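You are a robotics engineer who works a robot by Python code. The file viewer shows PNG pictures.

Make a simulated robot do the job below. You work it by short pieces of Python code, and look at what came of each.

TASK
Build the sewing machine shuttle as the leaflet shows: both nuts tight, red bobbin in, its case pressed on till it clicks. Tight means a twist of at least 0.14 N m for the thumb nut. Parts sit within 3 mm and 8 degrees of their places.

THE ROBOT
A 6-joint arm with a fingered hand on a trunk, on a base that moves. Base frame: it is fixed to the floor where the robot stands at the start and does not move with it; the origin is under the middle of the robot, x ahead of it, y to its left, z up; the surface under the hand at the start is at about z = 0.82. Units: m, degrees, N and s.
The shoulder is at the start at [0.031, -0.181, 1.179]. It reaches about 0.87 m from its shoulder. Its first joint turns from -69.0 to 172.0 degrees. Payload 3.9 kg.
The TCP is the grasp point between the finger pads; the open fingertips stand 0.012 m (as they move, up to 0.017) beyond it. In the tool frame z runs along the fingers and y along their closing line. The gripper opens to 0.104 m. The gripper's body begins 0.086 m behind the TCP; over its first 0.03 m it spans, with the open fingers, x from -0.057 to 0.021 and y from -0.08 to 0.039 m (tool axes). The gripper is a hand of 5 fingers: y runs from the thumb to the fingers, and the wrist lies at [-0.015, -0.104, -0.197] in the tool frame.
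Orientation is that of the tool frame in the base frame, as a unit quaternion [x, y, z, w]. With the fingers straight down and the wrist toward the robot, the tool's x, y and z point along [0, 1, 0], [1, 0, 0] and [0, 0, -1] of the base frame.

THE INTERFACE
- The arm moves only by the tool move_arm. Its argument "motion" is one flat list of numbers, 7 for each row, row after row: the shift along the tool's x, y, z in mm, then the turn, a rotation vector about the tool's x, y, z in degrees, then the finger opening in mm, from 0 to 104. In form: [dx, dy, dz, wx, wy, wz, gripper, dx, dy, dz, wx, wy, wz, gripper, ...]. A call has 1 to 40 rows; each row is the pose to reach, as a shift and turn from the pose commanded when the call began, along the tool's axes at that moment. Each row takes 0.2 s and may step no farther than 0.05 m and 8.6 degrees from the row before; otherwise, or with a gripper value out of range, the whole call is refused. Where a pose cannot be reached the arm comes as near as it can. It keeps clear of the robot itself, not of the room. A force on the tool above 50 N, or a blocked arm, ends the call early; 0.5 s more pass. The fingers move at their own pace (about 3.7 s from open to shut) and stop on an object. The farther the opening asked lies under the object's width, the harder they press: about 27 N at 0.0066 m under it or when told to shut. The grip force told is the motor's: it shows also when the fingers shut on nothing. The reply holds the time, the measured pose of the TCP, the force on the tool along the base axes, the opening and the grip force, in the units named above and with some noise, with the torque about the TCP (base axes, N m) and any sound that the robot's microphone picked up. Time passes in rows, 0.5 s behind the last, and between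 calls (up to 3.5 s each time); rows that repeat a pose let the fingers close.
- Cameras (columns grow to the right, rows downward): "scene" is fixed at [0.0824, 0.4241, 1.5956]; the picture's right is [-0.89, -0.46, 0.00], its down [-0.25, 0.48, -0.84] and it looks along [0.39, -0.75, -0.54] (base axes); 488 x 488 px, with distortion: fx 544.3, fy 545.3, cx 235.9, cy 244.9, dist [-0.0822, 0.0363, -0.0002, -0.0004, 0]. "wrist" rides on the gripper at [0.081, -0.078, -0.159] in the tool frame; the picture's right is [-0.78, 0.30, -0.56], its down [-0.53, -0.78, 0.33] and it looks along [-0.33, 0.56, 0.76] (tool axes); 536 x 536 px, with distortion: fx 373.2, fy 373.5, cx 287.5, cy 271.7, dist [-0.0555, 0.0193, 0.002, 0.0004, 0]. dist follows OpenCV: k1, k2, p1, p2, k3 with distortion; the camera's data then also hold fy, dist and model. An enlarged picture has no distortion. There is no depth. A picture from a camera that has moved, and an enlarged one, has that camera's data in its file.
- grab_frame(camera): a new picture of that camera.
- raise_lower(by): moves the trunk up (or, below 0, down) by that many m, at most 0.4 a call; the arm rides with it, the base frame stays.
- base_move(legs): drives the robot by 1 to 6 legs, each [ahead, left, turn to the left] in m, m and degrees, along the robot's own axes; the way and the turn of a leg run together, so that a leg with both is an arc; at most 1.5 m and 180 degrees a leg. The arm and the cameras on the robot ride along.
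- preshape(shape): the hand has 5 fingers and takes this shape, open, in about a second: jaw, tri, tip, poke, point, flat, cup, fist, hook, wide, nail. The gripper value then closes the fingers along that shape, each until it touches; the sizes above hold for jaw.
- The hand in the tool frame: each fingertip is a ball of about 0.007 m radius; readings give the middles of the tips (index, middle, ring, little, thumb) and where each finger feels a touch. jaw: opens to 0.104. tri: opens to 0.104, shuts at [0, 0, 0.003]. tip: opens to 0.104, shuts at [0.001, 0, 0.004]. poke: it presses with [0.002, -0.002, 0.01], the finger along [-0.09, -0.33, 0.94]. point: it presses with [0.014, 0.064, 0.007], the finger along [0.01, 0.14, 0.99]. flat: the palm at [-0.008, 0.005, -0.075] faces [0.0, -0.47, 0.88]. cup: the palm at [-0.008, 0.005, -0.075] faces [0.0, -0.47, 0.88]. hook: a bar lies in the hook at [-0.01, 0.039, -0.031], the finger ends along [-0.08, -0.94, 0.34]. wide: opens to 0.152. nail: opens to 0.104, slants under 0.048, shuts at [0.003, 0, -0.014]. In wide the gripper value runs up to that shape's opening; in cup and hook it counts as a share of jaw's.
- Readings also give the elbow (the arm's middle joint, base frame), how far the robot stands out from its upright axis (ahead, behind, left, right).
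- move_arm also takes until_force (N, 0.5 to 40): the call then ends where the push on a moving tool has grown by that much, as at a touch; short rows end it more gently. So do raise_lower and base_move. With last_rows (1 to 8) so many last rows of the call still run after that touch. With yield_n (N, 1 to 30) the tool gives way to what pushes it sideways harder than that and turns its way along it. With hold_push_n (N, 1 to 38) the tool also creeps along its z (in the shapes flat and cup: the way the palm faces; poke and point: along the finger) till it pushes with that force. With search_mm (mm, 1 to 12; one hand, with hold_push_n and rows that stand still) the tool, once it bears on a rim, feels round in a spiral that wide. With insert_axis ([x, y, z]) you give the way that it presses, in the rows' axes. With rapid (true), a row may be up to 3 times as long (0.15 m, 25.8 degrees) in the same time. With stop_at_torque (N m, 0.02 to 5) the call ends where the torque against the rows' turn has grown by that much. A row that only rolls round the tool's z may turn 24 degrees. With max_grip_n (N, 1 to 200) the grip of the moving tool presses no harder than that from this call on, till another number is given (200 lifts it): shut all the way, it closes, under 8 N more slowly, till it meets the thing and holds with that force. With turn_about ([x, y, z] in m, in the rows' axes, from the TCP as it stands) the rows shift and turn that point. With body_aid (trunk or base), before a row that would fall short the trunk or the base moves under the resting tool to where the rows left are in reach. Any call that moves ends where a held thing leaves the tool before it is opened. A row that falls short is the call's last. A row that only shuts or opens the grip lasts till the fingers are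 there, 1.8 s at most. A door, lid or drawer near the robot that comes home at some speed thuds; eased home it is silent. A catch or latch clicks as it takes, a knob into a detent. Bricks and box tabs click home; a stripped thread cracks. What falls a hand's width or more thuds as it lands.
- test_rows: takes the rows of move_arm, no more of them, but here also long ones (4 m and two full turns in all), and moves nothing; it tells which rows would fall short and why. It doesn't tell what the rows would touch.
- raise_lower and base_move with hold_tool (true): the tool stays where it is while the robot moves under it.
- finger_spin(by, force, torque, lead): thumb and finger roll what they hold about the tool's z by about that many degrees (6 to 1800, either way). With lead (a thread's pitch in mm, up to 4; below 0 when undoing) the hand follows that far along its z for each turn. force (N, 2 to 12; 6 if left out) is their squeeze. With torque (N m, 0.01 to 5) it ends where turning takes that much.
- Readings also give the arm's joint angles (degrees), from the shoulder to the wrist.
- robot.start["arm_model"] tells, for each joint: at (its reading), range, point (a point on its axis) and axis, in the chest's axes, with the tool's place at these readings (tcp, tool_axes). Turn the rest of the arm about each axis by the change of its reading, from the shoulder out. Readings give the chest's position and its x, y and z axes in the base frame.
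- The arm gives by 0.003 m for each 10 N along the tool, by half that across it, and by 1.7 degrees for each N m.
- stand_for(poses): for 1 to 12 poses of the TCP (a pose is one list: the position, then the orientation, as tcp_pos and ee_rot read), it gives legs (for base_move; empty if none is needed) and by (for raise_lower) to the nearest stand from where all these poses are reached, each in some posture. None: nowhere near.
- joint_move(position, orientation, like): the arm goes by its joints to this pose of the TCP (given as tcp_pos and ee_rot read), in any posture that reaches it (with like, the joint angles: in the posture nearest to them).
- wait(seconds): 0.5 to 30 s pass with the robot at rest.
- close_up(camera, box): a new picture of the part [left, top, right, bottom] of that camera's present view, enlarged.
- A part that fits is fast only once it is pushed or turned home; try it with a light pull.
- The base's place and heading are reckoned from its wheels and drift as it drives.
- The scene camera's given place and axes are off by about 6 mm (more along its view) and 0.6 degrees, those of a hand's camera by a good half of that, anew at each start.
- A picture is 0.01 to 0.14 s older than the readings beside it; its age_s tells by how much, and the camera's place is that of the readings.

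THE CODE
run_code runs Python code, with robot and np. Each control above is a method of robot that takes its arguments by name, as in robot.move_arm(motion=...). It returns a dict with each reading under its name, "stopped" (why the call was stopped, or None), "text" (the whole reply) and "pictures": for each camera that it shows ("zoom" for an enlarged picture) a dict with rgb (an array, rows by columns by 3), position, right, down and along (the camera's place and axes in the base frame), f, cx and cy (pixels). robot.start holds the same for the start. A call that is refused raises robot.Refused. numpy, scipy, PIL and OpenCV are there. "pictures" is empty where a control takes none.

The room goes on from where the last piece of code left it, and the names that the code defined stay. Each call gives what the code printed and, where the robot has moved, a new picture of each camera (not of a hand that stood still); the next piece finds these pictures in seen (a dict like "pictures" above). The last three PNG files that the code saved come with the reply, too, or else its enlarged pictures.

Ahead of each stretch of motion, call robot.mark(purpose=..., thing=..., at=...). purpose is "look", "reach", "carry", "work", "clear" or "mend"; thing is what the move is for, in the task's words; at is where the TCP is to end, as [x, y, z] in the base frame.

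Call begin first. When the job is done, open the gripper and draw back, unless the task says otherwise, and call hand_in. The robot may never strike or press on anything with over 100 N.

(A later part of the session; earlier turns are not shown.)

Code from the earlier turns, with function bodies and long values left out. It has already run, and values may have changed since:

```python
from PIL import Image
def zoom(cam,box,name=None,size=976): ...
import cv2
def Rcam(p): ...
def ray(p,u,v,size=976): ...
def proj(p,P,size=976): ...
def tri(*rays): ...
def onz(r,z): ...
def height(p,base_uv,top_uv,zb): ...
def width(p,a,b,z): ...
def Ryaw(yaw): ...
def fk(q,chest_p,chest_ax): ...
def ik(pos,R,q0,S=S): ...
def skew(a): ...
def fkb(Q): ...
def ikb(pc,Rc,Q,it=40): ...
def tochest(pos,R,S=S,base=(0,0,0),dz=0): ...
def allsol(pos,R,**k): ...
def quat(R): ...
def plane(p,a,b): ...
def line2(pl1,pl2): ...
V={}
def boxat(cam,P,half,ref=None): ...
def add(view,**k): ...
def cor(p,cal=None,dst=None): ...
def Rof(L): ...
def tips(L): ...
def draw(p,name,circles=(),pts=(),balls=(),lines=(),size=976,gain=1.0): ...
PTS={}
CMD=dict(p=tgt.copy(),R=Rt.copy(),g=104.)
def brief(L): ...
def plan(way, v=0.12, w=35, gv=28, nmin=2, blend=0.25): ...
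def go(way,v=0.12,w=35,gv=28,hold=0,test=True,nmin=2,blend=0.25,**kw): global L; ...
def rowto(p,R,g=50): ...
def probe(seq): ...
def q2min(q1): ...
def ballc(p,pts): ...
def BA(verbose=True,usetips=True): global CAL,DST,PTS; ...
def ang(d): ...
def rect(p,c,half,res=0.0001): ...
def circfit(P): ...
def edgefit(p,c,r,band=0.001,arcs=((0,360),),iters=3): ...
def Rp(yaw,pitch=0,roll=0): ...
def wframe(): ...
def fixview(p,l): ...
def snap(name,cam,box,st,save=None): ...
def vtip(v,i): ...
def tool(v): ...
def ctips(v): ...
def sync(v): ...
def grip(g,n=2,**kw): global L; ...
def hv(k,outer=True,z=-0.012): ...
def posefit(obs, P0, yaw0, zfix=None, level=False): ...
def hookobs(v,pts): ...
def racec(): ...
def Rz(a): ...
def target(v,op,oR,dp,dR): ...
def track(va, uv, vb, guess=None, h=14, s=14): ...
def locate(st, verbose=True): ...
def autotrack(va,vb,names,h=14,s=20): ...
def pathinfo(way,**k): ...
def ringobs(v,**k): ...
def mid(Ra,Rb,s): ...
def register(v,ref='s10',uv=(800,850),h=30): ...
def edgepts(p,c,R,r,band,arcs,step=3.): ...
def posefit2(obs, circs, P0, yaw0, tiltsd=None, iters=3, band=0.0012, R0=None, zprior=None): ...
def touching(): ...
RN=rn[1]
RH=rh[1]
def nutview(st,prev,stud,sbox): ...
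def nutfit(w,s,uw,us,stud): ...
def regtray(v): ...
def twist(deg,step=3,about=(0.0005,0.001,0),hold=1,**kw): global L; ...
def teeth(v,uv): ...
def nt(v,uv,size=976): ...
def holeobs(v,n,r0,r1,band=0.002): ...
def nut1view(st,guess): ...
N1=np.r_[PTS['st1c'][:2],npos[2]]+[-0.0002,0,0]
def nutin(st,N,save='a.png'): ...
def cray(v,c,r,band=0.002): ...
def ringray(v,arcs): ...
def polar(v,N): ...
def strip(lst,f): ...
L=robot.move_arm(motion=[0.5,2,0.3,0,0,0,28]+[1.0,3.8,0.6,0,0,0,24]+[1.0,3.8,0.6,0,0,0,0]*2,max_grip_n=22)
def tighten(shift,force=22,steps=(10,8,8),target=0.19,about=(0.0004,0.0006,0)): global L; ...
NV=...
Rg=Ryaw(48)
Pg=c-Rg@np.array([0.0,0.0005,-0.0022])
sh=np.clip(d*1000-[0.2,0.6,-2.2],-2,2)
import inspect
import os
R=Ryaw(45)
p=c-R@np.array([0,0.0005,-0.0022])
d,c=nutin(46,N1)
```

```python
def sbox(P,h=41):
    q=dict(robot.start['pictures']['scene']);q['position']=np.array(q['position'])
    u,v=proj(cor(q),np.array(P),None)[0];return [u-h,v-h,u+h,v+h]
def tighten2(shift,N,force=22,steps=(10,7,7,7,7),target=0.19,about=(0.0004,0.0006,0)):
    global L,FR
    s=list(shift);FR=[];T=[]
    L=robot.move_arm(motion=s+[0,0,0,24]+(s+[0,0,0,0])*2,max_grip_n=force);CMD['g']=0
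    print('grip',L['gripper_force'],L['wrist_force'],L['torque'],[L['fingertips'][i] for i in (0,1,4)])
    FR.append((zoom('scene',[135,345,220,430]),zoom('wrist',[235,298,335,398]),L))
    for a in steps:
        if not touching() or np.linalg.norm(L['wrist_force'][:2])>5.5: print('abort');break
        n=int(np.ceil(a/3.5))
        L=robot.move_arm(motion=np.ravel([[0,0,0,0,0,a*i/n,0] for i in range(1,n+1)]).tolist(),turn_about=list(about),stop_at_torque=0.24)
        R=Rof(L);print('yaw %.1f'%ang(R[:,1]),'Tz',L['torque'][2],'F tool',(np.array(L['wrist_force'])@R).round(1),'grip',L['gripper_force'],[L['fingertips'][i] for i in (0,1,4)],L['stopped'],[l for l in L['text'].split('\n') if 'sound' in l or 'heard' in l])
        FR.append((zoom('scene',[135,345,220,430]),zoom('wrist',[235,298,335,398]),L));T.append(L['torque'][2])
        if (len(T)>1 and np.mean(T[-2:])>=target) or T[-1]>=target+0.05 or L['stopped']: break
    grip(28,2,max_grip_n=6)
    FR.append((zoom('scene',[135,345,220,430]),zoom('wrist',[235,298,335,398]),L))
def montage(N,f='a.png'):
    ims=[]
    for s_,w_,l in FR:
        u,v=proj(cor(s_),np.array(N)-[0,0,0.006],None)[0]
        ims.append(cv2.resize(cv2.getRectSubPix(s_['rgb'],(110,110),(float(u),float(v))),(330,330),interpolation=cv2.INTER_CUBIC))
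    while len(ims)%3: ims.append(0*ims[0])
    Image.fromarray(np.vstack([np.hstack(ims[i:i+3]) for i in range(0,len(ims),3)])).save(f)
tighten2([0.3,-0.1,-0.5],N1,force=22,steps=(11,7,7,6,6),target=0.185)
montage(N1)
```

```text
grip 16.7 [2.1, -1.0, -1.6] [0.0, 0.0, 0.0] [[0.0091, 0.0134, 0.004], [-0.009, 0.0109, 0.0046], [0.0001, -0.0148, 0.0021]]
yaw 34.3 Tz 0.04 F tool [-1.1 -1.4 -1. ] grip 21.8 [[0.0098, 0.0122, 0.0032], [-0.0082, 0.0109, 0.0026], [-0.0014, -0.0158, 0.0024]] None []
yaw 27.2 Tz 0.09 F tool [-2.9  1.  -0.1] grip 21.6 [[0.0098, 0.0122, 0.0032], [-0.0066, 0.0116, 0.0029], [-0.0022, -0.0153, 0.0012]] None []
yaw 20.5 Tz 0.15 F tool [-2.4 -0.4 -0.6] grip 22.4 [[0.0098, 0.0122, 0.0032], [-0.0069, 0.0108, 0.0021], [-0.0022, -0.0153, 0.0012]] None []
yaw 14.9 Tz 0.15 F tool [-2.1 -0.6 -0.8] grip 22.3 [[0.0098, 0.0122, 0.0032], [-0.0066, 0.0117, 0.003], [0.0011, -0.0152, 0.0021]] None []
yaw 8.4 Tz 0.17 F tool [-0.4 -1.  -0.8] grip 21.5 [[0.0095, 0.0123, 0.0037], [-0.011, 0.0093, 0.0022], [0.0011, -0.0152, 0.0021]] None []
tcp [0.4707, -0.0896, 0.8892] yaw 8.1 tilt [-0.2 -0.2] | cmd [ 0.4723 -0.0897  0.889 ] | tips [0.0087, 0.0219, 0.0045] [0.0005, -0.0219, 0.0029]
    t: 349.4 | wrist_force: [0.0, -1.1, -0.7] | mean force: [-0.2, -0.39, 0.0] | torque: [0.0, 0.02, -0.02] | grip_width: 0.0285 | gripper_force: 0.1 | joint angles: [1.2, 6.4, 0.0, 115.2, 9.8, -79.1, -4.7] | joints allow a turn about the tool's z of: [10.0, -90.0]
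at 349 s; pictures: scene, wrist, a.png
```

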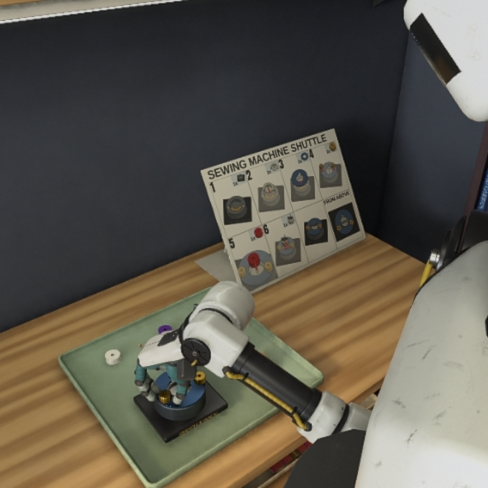

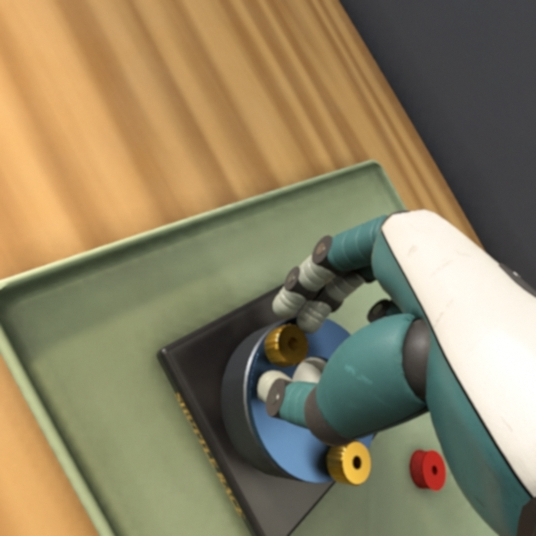

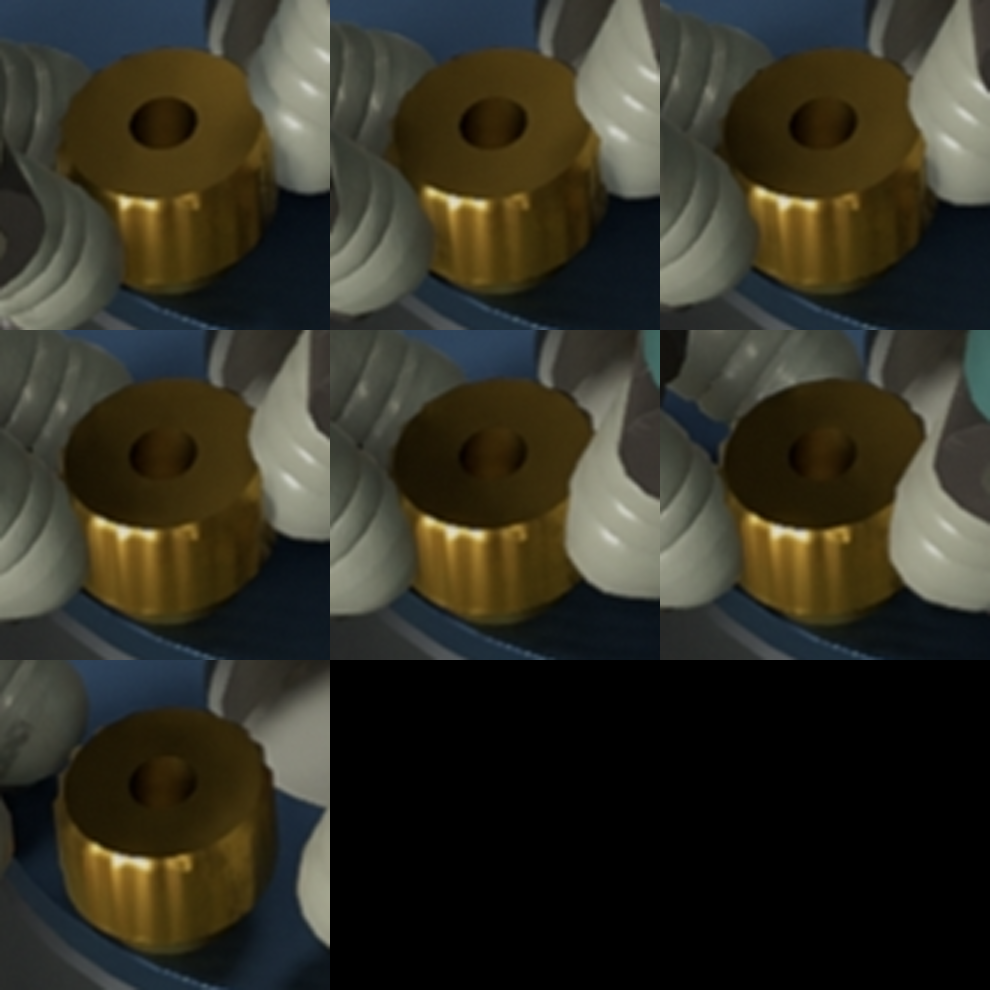

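```python
d,c=nutin(47,N1,None)
sync('w47nut');CMD['g']=28
print(c)
R=Ryaw(42)
p=(c+np.array([0.4727,-0.0893,0.8912]))/2-R@np.array([0,0.0005,-0.0026])
robot.mark(purpose='work',thing='first thumb nut',at=p.round(4).tolist())
go([(p,R,27)],w=40)
d,c=nutin(48,N1)
```

```text
nut in tool [-0.8  1.2 -1.5] (np.float64(0.00336), 0.004, 120)
[ 0.4721 -0.0893  0.8912]
tcp [0.4737, -0.0902, 0.8879] yaw 42.2 tilt [0.3 0. ] | cmd [ 0.472  -0.0897  0.8886] | tips [0.0087, 0.0219, 0.0045] [0.0, -0.0206, 0.0026]
    t: 351.1 | wrist_force: [-0.3, 0.0, 1.2] | torque: [-0.01, 0.03, 0.05] | grip_width: 0.0277 | gripper_force: 0.0 | touch: [-, -, -, -, [0.0023, -0.0249, 0.0125]] | joint angles: [5.4, 19.4, 0.0, 110.9, 41.3, -83.1, -31.4] | joints allow a turn about the tool's z of: [50.0, -60.0]
nut in tool [ 2.  -0.7 -3.5] (np.float64(0.00334), 0.004, 119)
at 351 s; pictures: scene, wrist, a.png
```

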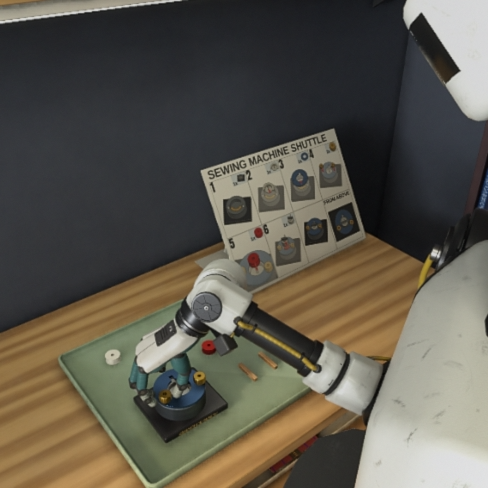

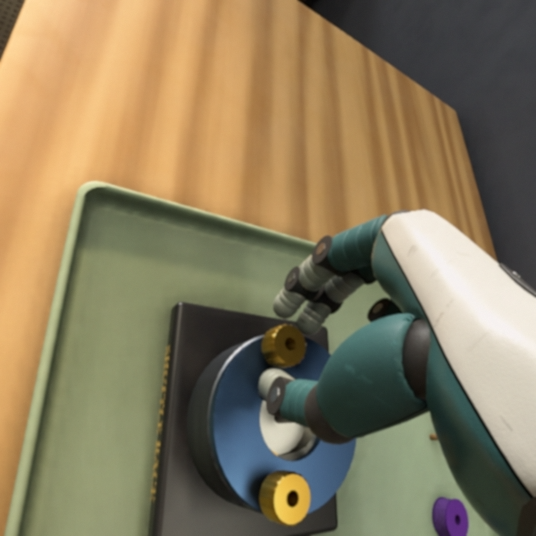

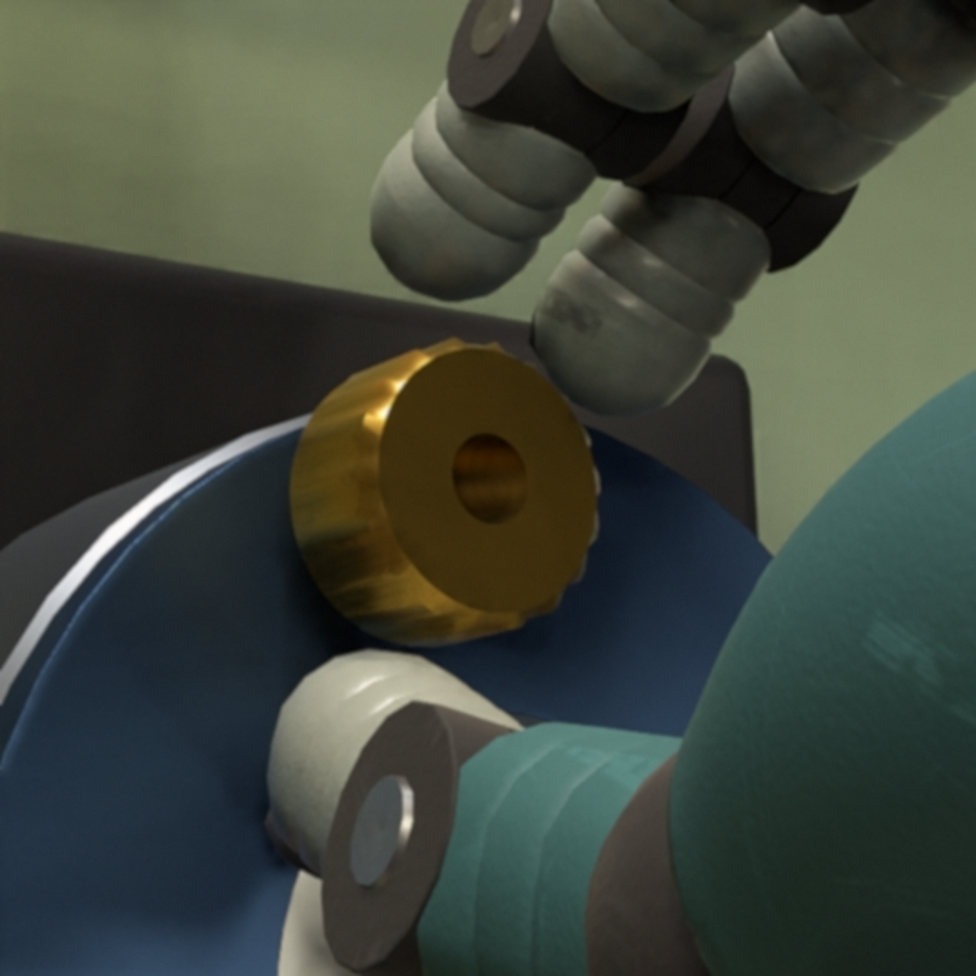

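```python
def fr(): FR.append((zoom('scene',[135,345,220,430]),zoom('wrist',[235,298,335,398]),L))
def rep():
    R=Rof(L);print('yaw %.1f'%ang(R[:,1]),'T',L['torque'],'F tool',(np.array(L['wrist_force'])@R).round(1),'grip',L['gripper_force'],[L['fingertips'][i] for i in (0,1,4)],L['stopped'],[l for l in L['text'].split('\n') if 'sound' in l or 'heard' in l or l.startswith('touch')])
FR=[]
s=[1.6,-1.0,-1.3]
L=robot.move_arm(motion=s+[0,0,0,24]+(s+[0,0,0,0])*3,max_grip_n=26);CMD['g']=0;rep();fr()
if touching() and np.linalg.norm(L['wrist_force'][:2])<5:
    n=8
    L=robot.move_arm(motion=np.ravel([[0,0,0,0,0,28*i/n,0] for i in range(1,n+1)]).tolist(),turn_about=[0.0004,0.0006,0],stop_at_torque=0.19);rep();fr()
montage(N1)
```

```text
yaw 42.0 T [-0.01, -0.01, 0.01] F tool [ 0.3 -3.3 -0.3] grip 25.9 [[0.0083, 0.0149, 0.0034], [-0.0093, 0.0125, 0.0025], [0.0002, -0.0132, 0.0021]] None ['touch: [[0.0048, 0.0104, 0.0026], [-0.007, 0.0092, 0.0026], -, -, [0.0013, -0.007, 0.0024]]']
yaw 14.5 T [0.02, 0.0, 0.16] F tool [-1.8 -1.4 -0.7] grip 25.8 [[0.0077, 0.0139, 0.0027], [-0.0082, 0.0142, 0.0032], [-0.0022, -0.013, 0.0021]] None ['touch: [[0.0065, 0.0098, 0.0024], [-0.0062, 0.0106, 0.0026], -, -, [-0.0024, -0.0086, 0.0022]]']
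at 355 s; pictures: scene, wrist, a.png
```

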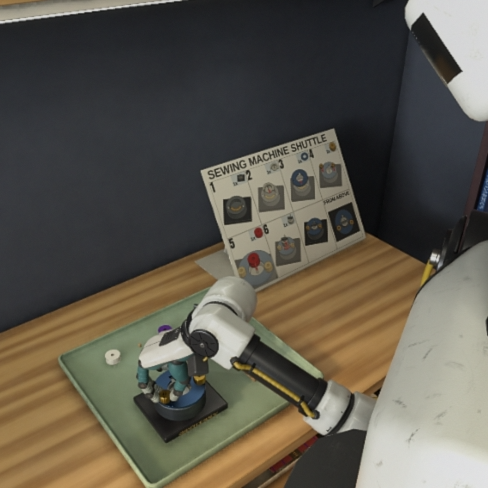

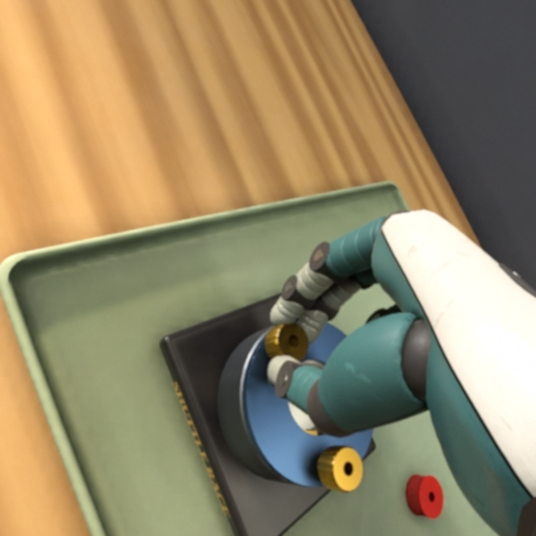

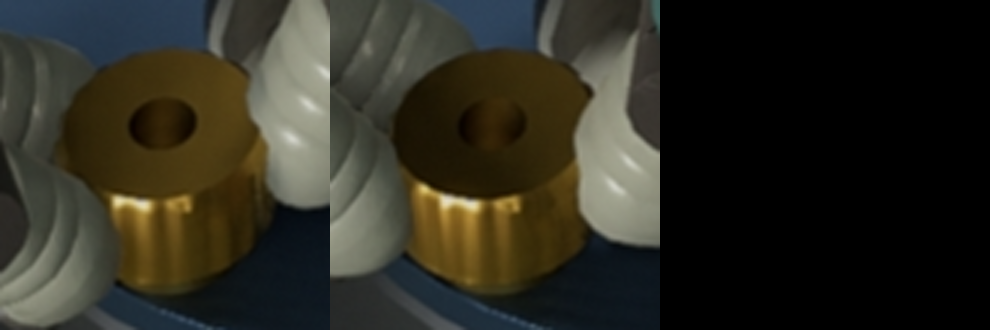

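```python
n=3
L=robot.move_arm(motion=np.ravel([[0,0,0,0,0,10*i/n,0] for i in range(1,n+1)]).tolist(),turn_about=[0.0004,0.0012,0],stop_at_torque=0.09);rep();fr()
robot.mark(purpose='clear',thing='first thumb nut',at=L['tcp_pos'])
grip(28,2,max_grip_n=6);fr()
montage(N1)
```

```text
yaw 4.6 T [0.07, -0.03, 0.17] F tool [-2.1 -2.8  0.1] grip 25.9 [[0.01, 0.015, 0.0031], [-0.0092, 0.0112, 0.0018], [-0.0019, -0.0116, 0.0009]] None ['touch: [[0.0075, 0.0125, 0.003], [-0.006, 0.0091, 0.0014], -, -, [0.0, -0.0083, 0.001]]']
tcp [0.472, -0.0904, 0.8903] yaw 4.1 tilt [0.1 0.1] | cmd [ 0.472  -0.0897  0.8886] | tips [0.0095, 0.0205, 0.0045] [-0.0004, -0.023, 0.0024]
    t: 357.3 | wrist_force: [0.0, 0.4, 0.7] | mean force: [-0.92, -0.88, -0.43] | torque: [0.03, 0.01, -0.01] | grip_width: 0.029 | gripper_force: 0.1 | joint angles: [1.0, 5.0, 0.0, 115.3, 6.6, -78.9, -1.5] | joints allow a turn about the tool's z of: [10.0, -90.0]
at 357 s; pictures: scene, wrist, a.png
```

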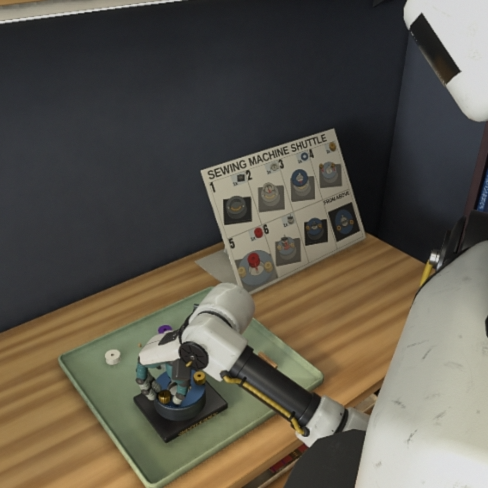

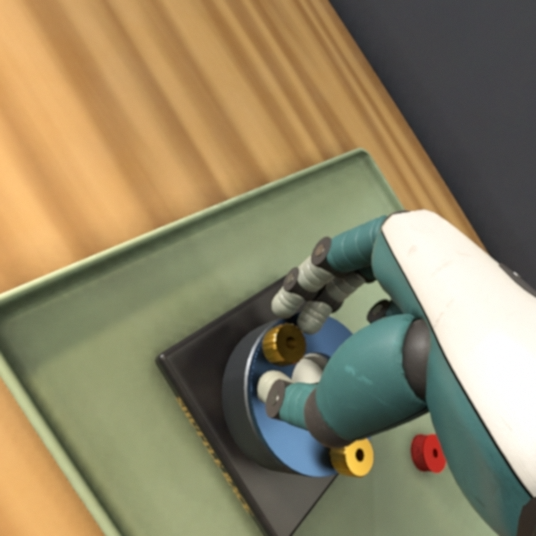

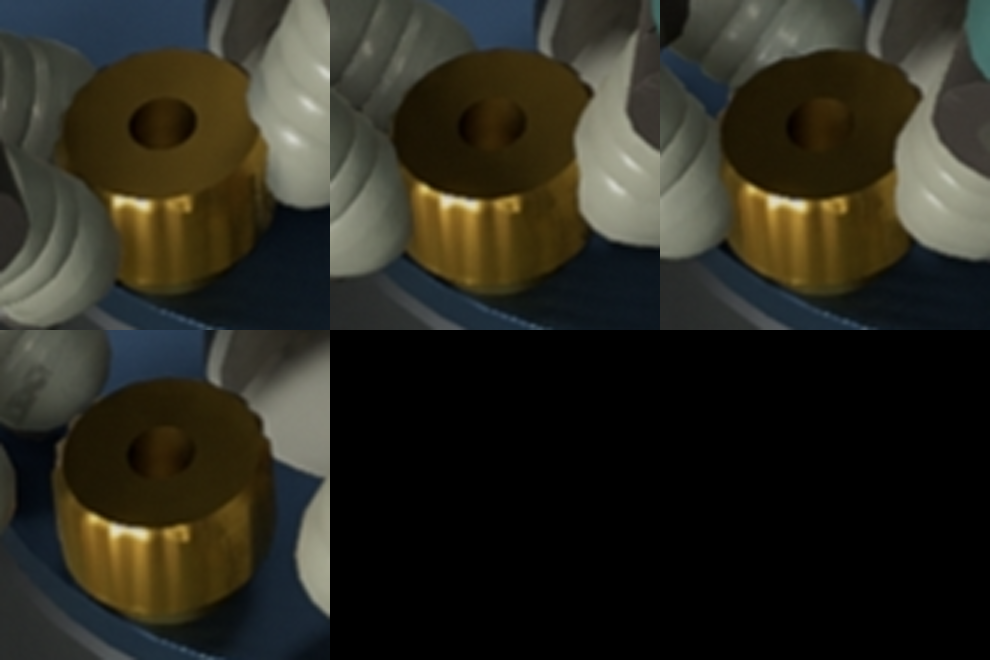

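```python
d,c=nutin(49,N1,None);print(c)
snap('w49n2','wrist',[300,400,410,510],49,'a.png')
e=edgefit(V['w49n2'],np.array([0.4431,-0.1517,0.8912]),RN,0.003);e=edgefit(V['w49n2'],e[0],RH,0.001);print(e)
N2=e[0].copy()
sync('w49nut');CMD['g']=28
print(CMD['p'],N2-c)
```

```text
nut in tool [ 0.3  1.3 -0.8] (np.float64(0.00336), 0.004, 120)
[ 0.4736 -0.0903  0.8912]
(array([ 0.4428, -0.1524,  0.8912]), np.float64(0.00331), 0.0, 120)
[ 0.4723 -0.0907  0.8903] [-0.0308 -0.0621  0.    ]
at 357 s; pictures: a.png
```

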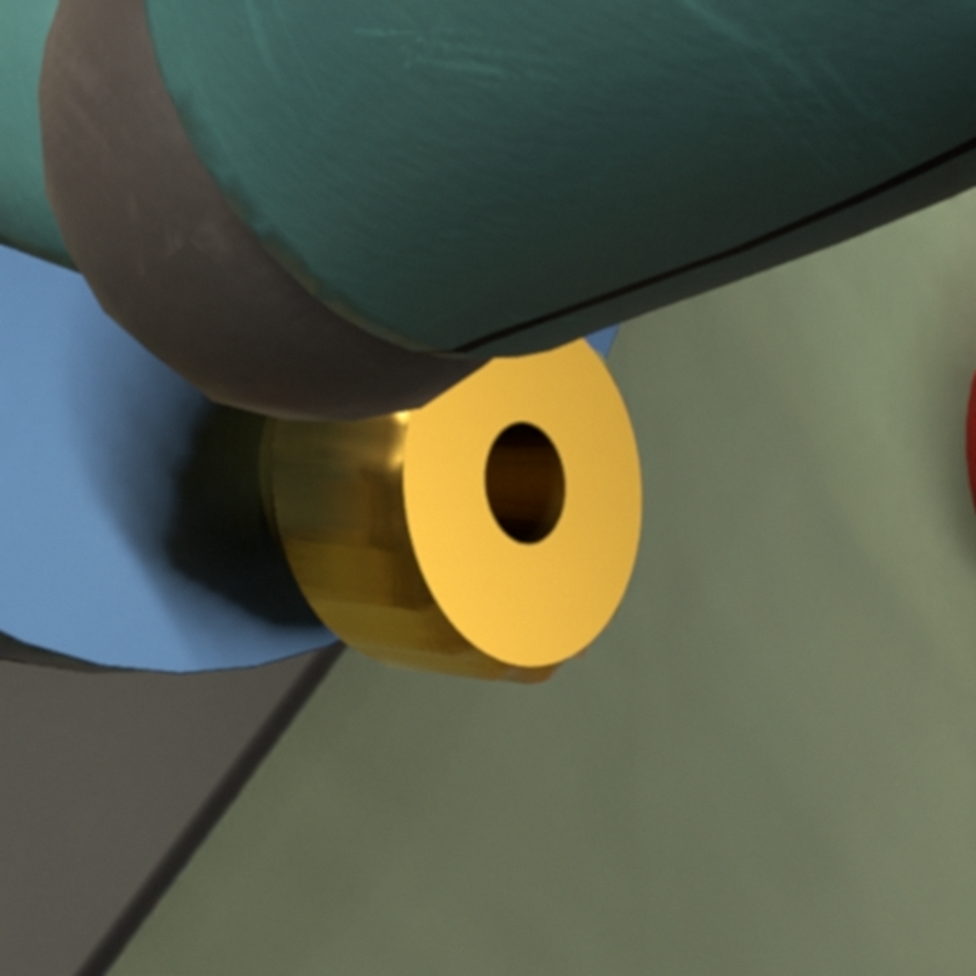

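```python
R=Ryaw(30)
p=N2-R@np.array([0,0.0005,-0.0018])
robot.mark(purpose='reach',thing='second thumb nut',at=p.round(4).tolist())
p0=CMD['p'].copy()
go([(p0+[0,0,0.021],8,28,0.06),(p+[0,0,0.022],28,28,0.1),(p,R,28,0.04)],w=40)
d,c=nutin(50,N2);print(c)
snap('s50','scene',[135,345,220,430],50,'b.png')
```

```text
tcp [0.4413, -0.1511, 0.8893] yaw 29.6 tilt [0. 0.] | cmd [ 0.4424 -0.1526  0.8894] | tips [0.0095, 0.0205, 0.0045] [-0.0006, -0.0219, 0.0035]
    t: 359.9 | wrist_force: [-1.0, 0.4, 0.4] | torque: [0.03, -0.02, -0.02] | grip_width: 0.029 | gripper_force: 0.0 | joint angles: [-5.6, 34.3, 0.0, 116.5, 44.6, -70.1, -14.7] | joints allow a turn about the tool's z of: [70.0, -70.0]
nut in tool [-0.1  0.8 -2.4] (np.float64(0.00334), 0.002, 119)
[ 0.4423 -0.1509  0.8912]
at 360 s; pictures: scene, wrist, a.png, b.png
```

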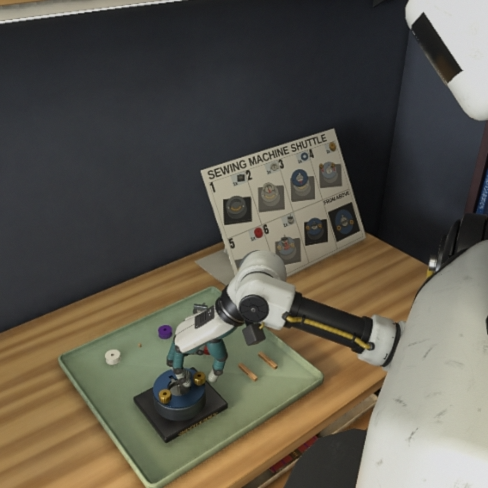

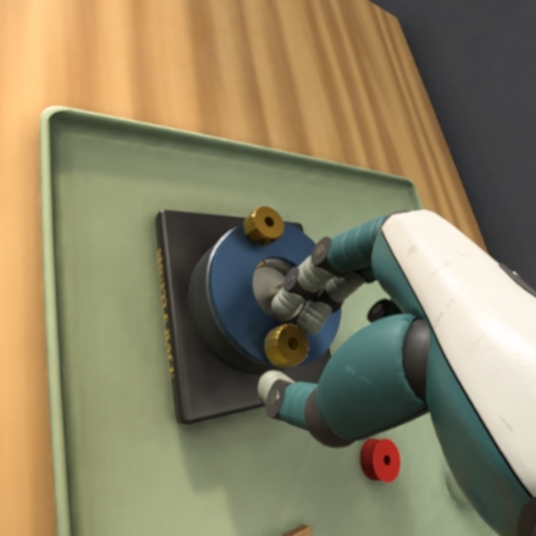

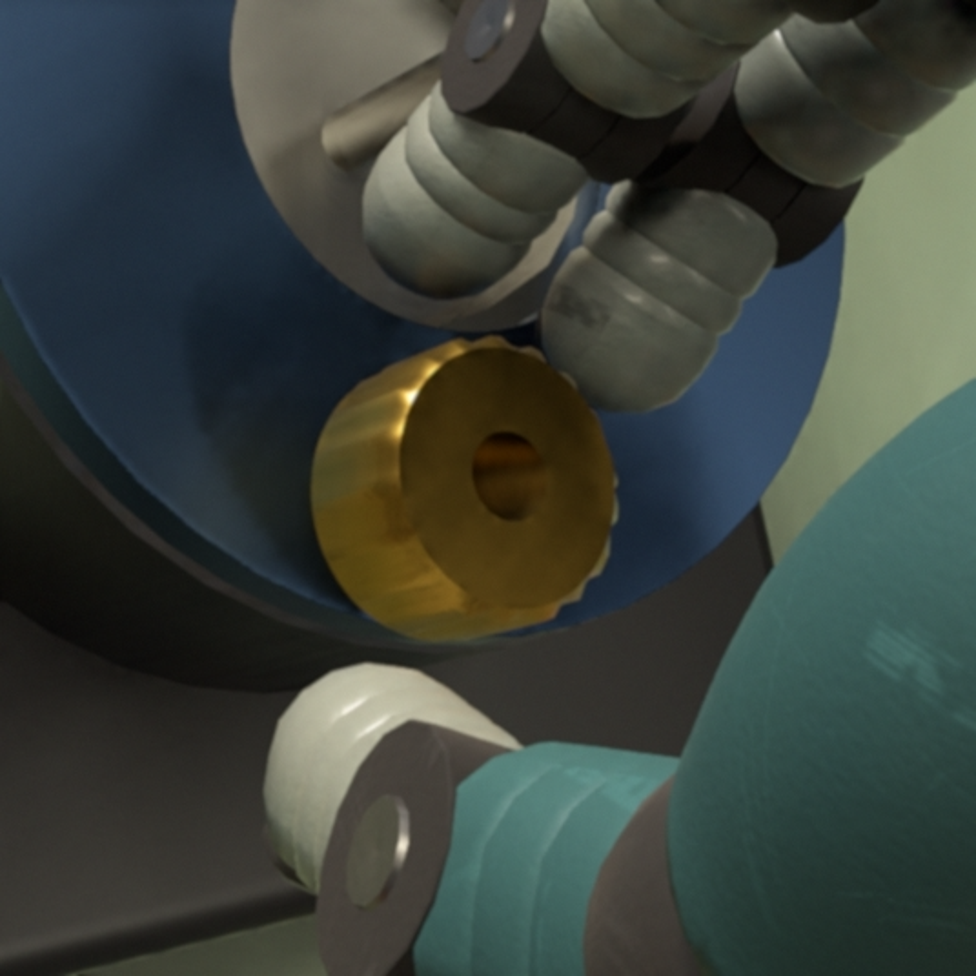

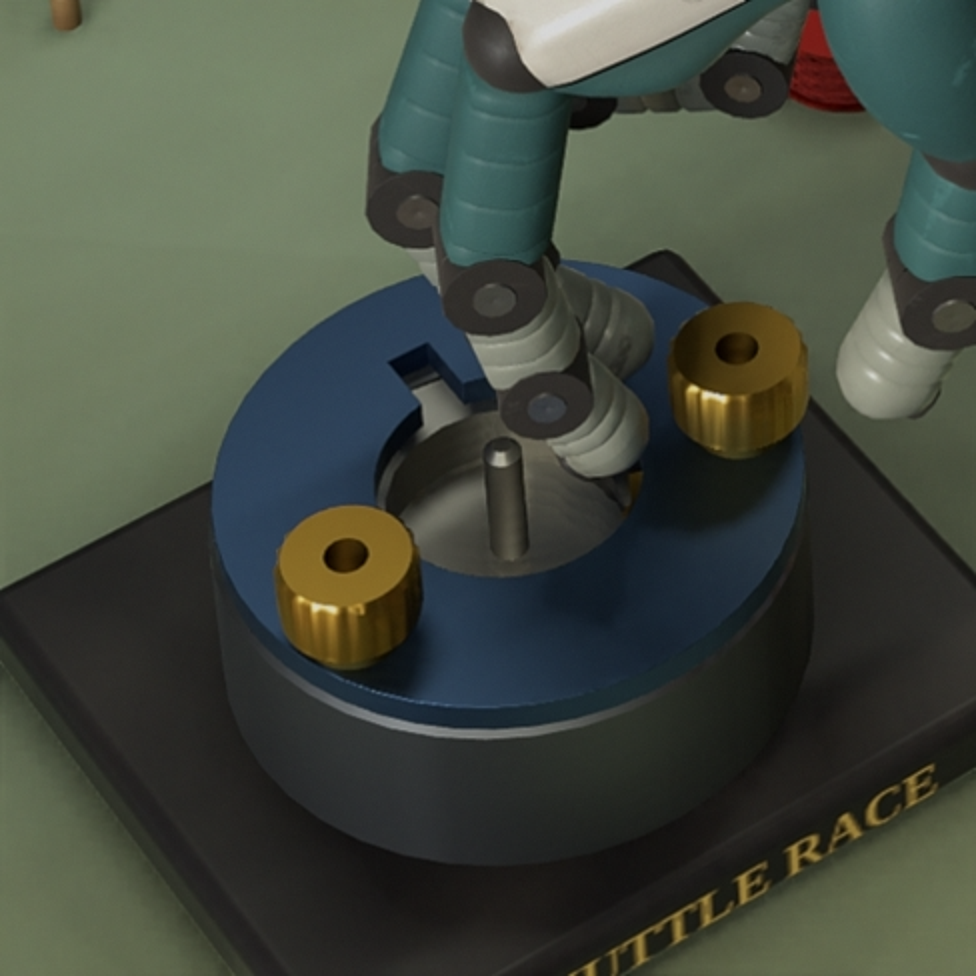

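```python
robot.mark(purpose='work',thing='second thumb nut',at=L['tcp_pos'])
FR=[];T=[]
s=[-0.2,0,-0.2]
L=robot.move_arm(motion=s+[0,0,0,24]+(s+[0,0,0,0])*3,max_grip_n=25);CMD['g']=0;rep();fr()
for a in (17,8,8,8,6):
    if not (touching() and np.linalg.norm(L['wrist_force'][:2])<5.5): print('abort');break
    n=int(np.ceil(a/3.5))
    L=robot.move_arm(motion=np.ravel([[0,0,0,0,0,a*i/n,0] for i in range(1,n+1)]).tolist(),turn_about=[0.0002,0.0008,0],stop_at_torque=0.22);rep();fr();T.append(L['torque'][2])
    if L['stopped'] or (len(T)>2 and np.mean(T[-3:])>=0.175): break
montage(N2)
```

```text
yaw 29.6 T [-0.02, 0.02, -0.01] F tool [-1.   0.5 -0.7] grip 17.0 [[0.0087, 0.0134, 0.0031], [-0.008, 0.0119, 0.0033], [0.0, -0.0149, 0.0026]] None ['touch: [[0.0079, 0.0085, 0.0022], [-0.0053, 0.0084, 0.0028], -, -, [-0.0005, -0.0104, 0.0021]]']
yaw 13.1 T [0.03, -0.01, 0.11] F tool [-1.6  2.   0.1] grip 24.8 [[0.0092, 0.0126, 0.0036], [-0.0072, 0.0124, 0.003], [-0.0022, -0.014, 0.0031]] None ['touch: [[0.0073, 0.009, 0.0032], [-0.0054, 0.0093, 0.0025], -, -, [-0.0016, -0.0099, 0.0019]]']
yaw 5.1 T [0.03, -0.03, 0.09] F tool [-2.4  1.3 -0.6] grip 25.2 [[0.0096, 0.0122, 0.0032], [-0.0072, 0.0124, 0.003], [-0.0032, -0.0139, 0.0023]] None ['touch: [[0.0068, 0.0091, 0.0026], [-0.0034, 0.0085, 0.0035], -, -, [-0.0017, -0.0097, 0.0018]]']
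yaw -2.6 T [-0.01, -0.04, 0.24] F tool [-2.7  0.  -1.5] grip 25.4 [[0.0076, 0.0132, 0.0038], [-0.0086, 0.0115, 0.0023], [0.001, -0.0148, 0.0016]] None ['touch: [[0.0061, 0.0092, 0.0034], [-0.0053, 0.0084, 0.0025], -, -, [0.0018, -0.0091, 0.0022]]']
yaw -10.5 T [0.01, -0.03, 0.21] F tool [-0.5  1.5 -0.2] grip 25.1 [[0.0074, 0.0117, 0.0034], [-0.0065, 0.0127, 0.0049], [0.001, -0.0148, 0.0016]] None ['touch: [[0.0062, 0.0097, 0.004], [-0.0061, 0.0081, 0.0044], -, -, [0.0024, -0.01, 0.0011]]']
at 366 s; pictures: scene, wrist, a.png
```

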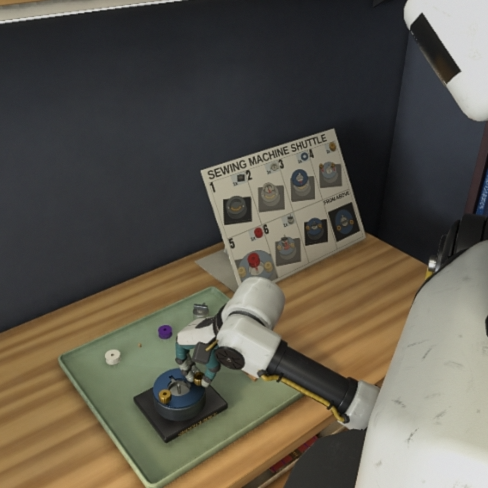

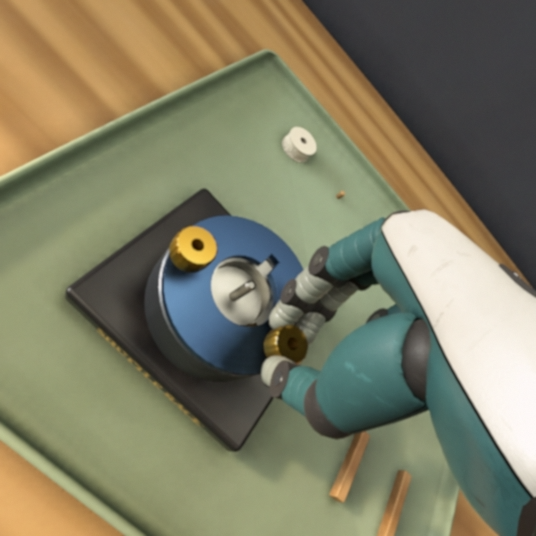

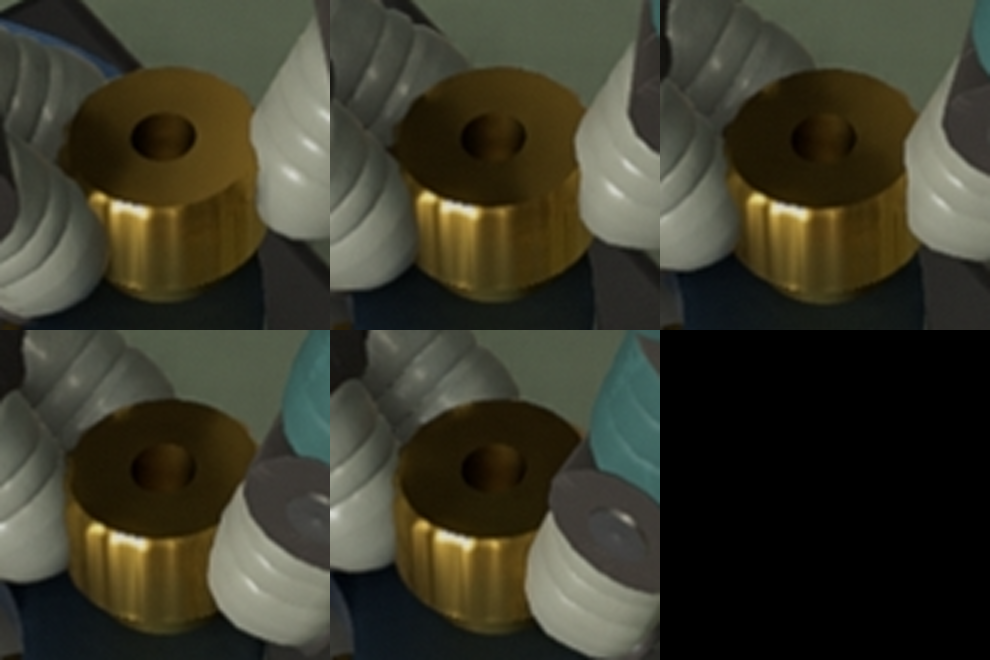

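```python
robot.mark(purpose='clear',thing='second thumb nut',at=L['tcp_pos'])
grip(29,2,max_grip_n=5)
d,c=nutin(51,N2,None);print(c)
snap('w51race','wrist',[140,205,320,385],51,'c.png')
snap('s51','scene',[135,345,220,430],51,None)
snap('s51case','scene',[160,270,242,352],51,None)
sync('w51nut');CMD['g']=29
B=PTS['red'].copy();print(B)
R=Ryaw(-10)
pB=np.r_[B[:2],0.8412]-R@np.array([0,0.001,0])
robot.mark(purpose='reach',thing='red bobbin',at=pB.round(4).tolist())
p0=CMD['p'].copy()
go([(p0+[0,0,0.022],R,32,0.06),(p0+[0.018,-0.045,0.024],R,40,0.12),(pB+[0,0,0.04],R,42,0.12),(pB+[0,0,0.019],R,42,0.05)])
snap('w52red','wrist',[220,270,380,430],52,'a.png')
snap('s52red','scene',[168,300,253,385],52,'b.png')
```

```text
tcp [0.4403, -0.1511, 0.8898] yaw -10.9 tilt [0.1 0.1] | cmd [ 0.4424 -0.1526  0.8894] | tips [0.0086, 0.0207, 0.0038] [-0.0006, -0.0218, 0.0031]
    t: 367.8 | wrist_force: [-0.4, 0.2, 0.3] | mean force: [0.75, -0.36, 0.42] | torque: [0.03, 0.01, -0.02] | grip_width: 0.0295 | gripper_force: 0.0 | joint angles: [-5.9, 14.7, 0.0, 118.8, 4.3, -76.3, 17.8] | joints allow a turn about the tool's z of: [30.0, -110.0]
nut in tool [-0.5  1.3 -1.6] (np.float64(0.00336), 0.006, 115)
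[ 0.442  -0.1513  0.8912]
[ 0.4936 -0.2725  0.8408]
tcp [0.4933, -0.2735, 0.8598] yaw -10.1 tilt [-0.3 -0.4] | cmd [ 0.4927 -0.2723  0.8602] | tips [0.0097, 0.0265, 0.0045] [0.0, -0.0288, 0.003]
    t: 370.5 | wrist_force: [0.2, -0.5, 0.4] | torque: [-0.01, -0.03, 0.01] | grip_width: 0.0414 | gripper_force: 0.1 | joint angles: [1.2, 33.1, 0.0, 97.3, 23.2, -61.5, 16.1] | joints allow a turn about the tool's z of: [160.0, -110.0]
at 371 s; pictures: scene, wrist, c.png, a.png, b.png
```

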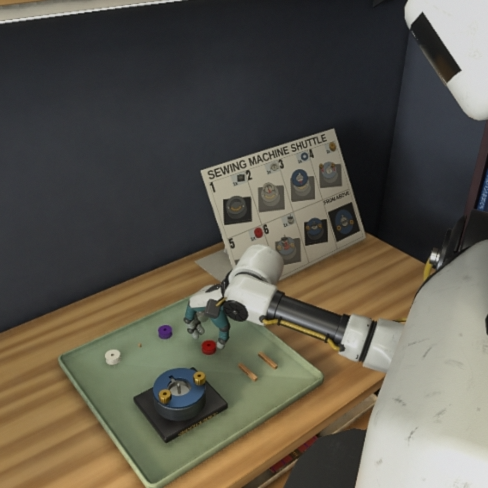

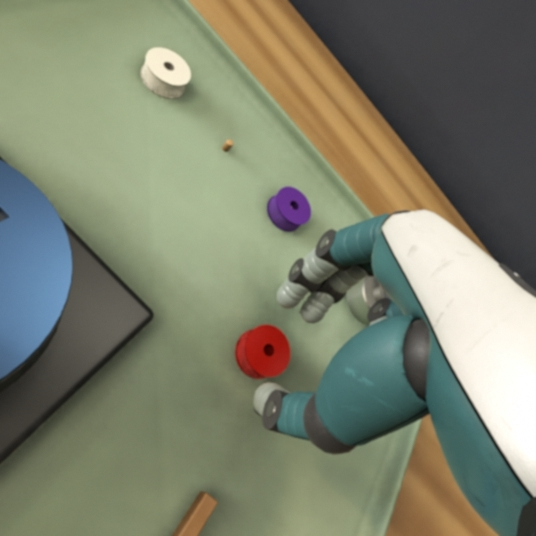

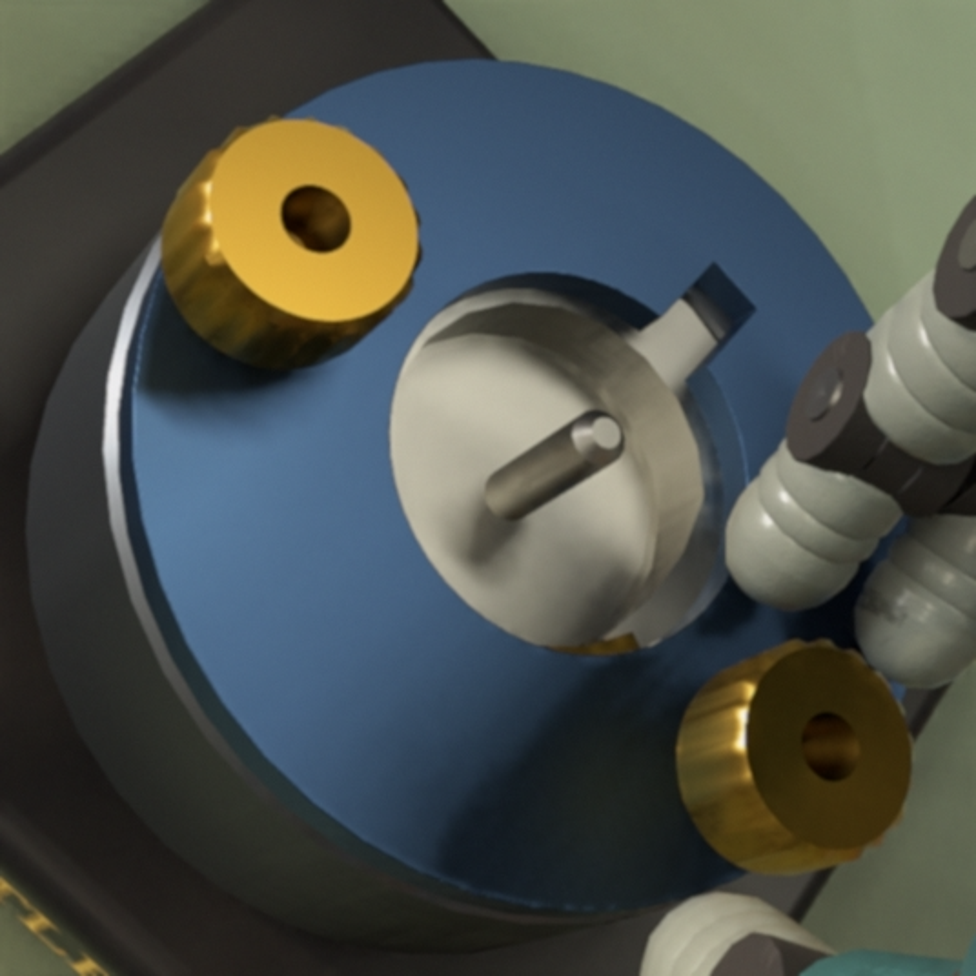

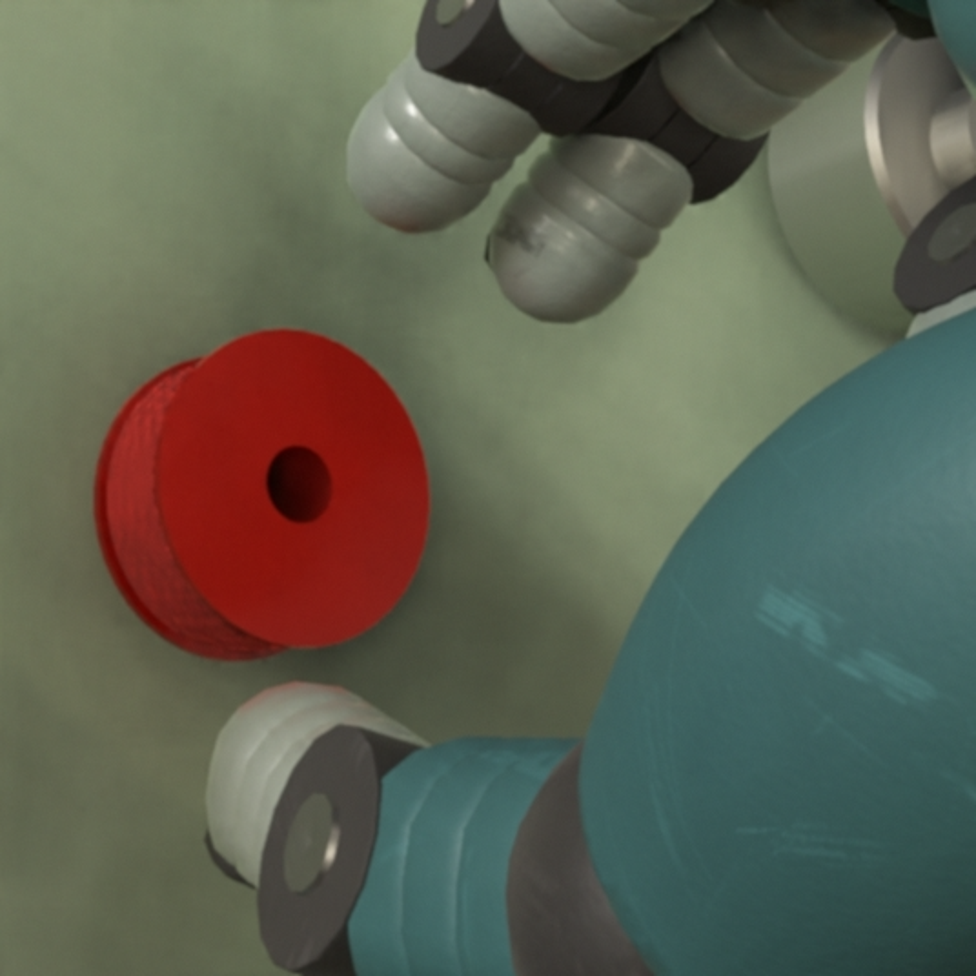

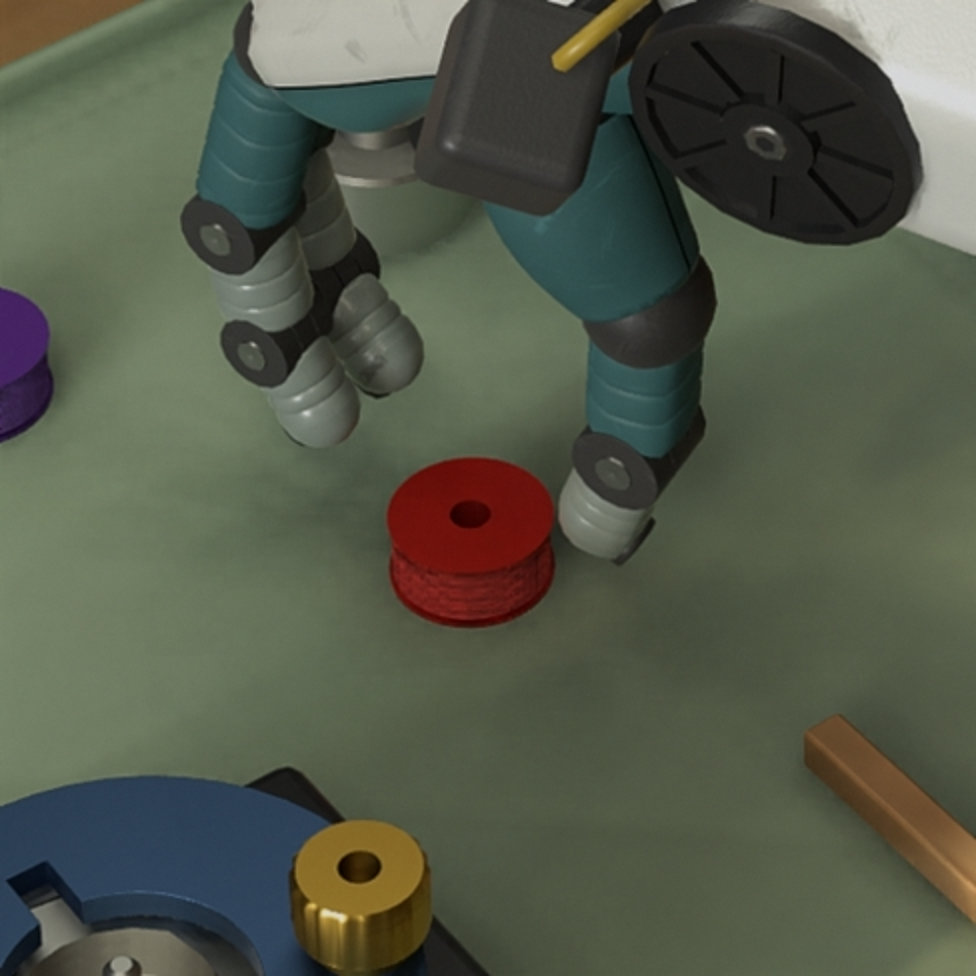

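```python
snap('w52b','wrist',[125,35,325,235],52,None)
holeobs('w52red','red',0.0142,0.0035,0.003)
holeobs('w52b','white',0.0142,0.0035,0.003) if 'white' in PTS else None
print(list(PTS.keys()))
```

```text
red [ 0.4934 -0.2716  0.8408] 0.00349
white [ 0.6466 -0.162   0.8408] 0.00341
['d1i', 'd1o', 'd2i', 'd2o', 'g1o', 'h1i', 'h1o', 'hpin', 'hpinb', 'k1o', 'm0', 'mb', 'mi', 'n0', 'n2b', 'nb', 'nli', 'nlo', 'nri', 'nro', 'nutA', 'nutB', 'peg', 'pin', 'pin2', 'pin3', 'purple', 'red', 'rh1', 'rh2', 'rnlo', 'rnlob', 'rnro', 'rnrob', 'st1', 'st1b', 'st2', 'white', 'n2c', 'st1c']
at 371 s; pictures: 439_zoom.png
```

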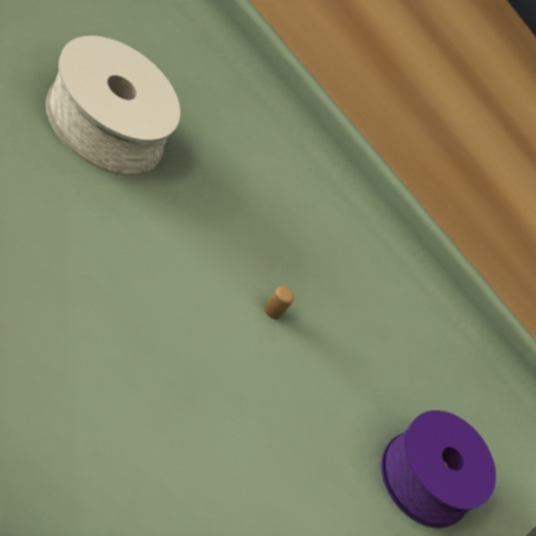

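```python
holeobs('w52b','purple',0.0142,0.0035,0.003)
locate(52)
sync('w52red');CMD['g']=42
t,Rt=tool('w52red');print(t,(PTS['red']-t)@Rt*1000)
R=Ryaw(-10)
pB=np.r_[PTS['red'][:2],0.8408]-R@np.array([0.0003,0.001,0])
go([(pB,R,40)],v=0.025,until_force=2.5)
snap('w53red','wrist',[220,270,380,430],53,'a.png')
snap('s53red','scene',[168,300,253,385],53,'b.png')
e=edgefit(V['w53red'],PTS['red'],0.0142,0.003);e=edgefit(V['w53red'],e[0],0.0035,0.0008);t,Rt=tool('w53red');print(e,(e[0]-t)@Rt*1000)
```

```text
purple [ 0.5961 -0.2704  0.8408] 0.0034
station 52 [ 0.03 -0.51  0.56 -0.01  0.01  0.03] res [ 0.4 -0.  -0.1 -0.1 -0.5  0.1]
[ 0.493  -0.2737  0.8598] [ 1.4326  0.4482 18.9217]
tcp [0.4917, -0.2714, 0.8405] yaw -10.1 tilt [ 0.3 -0. ] | cmd [ 0.4926 -0.2726  0.8408] | tips [0.0097, 0.0265, 0.0045] [0.0001, -0.0276, 0.0029]
    t: 371.9 | wrist_force: [0.9, 0.2, 0.3] | torque: [-0.01, -0.02, 0.02] | grip_width: 0.0408 | gripper_force: 0.1 | joint angles: [0.9, 31.5, 0.0, 94.7, 22.4, -58.4, 15.0] | joints allow a turn about the tool's z of: [150.0, -100.0]
(array([ 0.4928, -0.2722,  0.8408]), np.float64(0.00349), 0.001, 120) [ 0.0671  0.6701 -0.1702]
at 372 s; pictures: scene, wrist, a.png, b.png
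```

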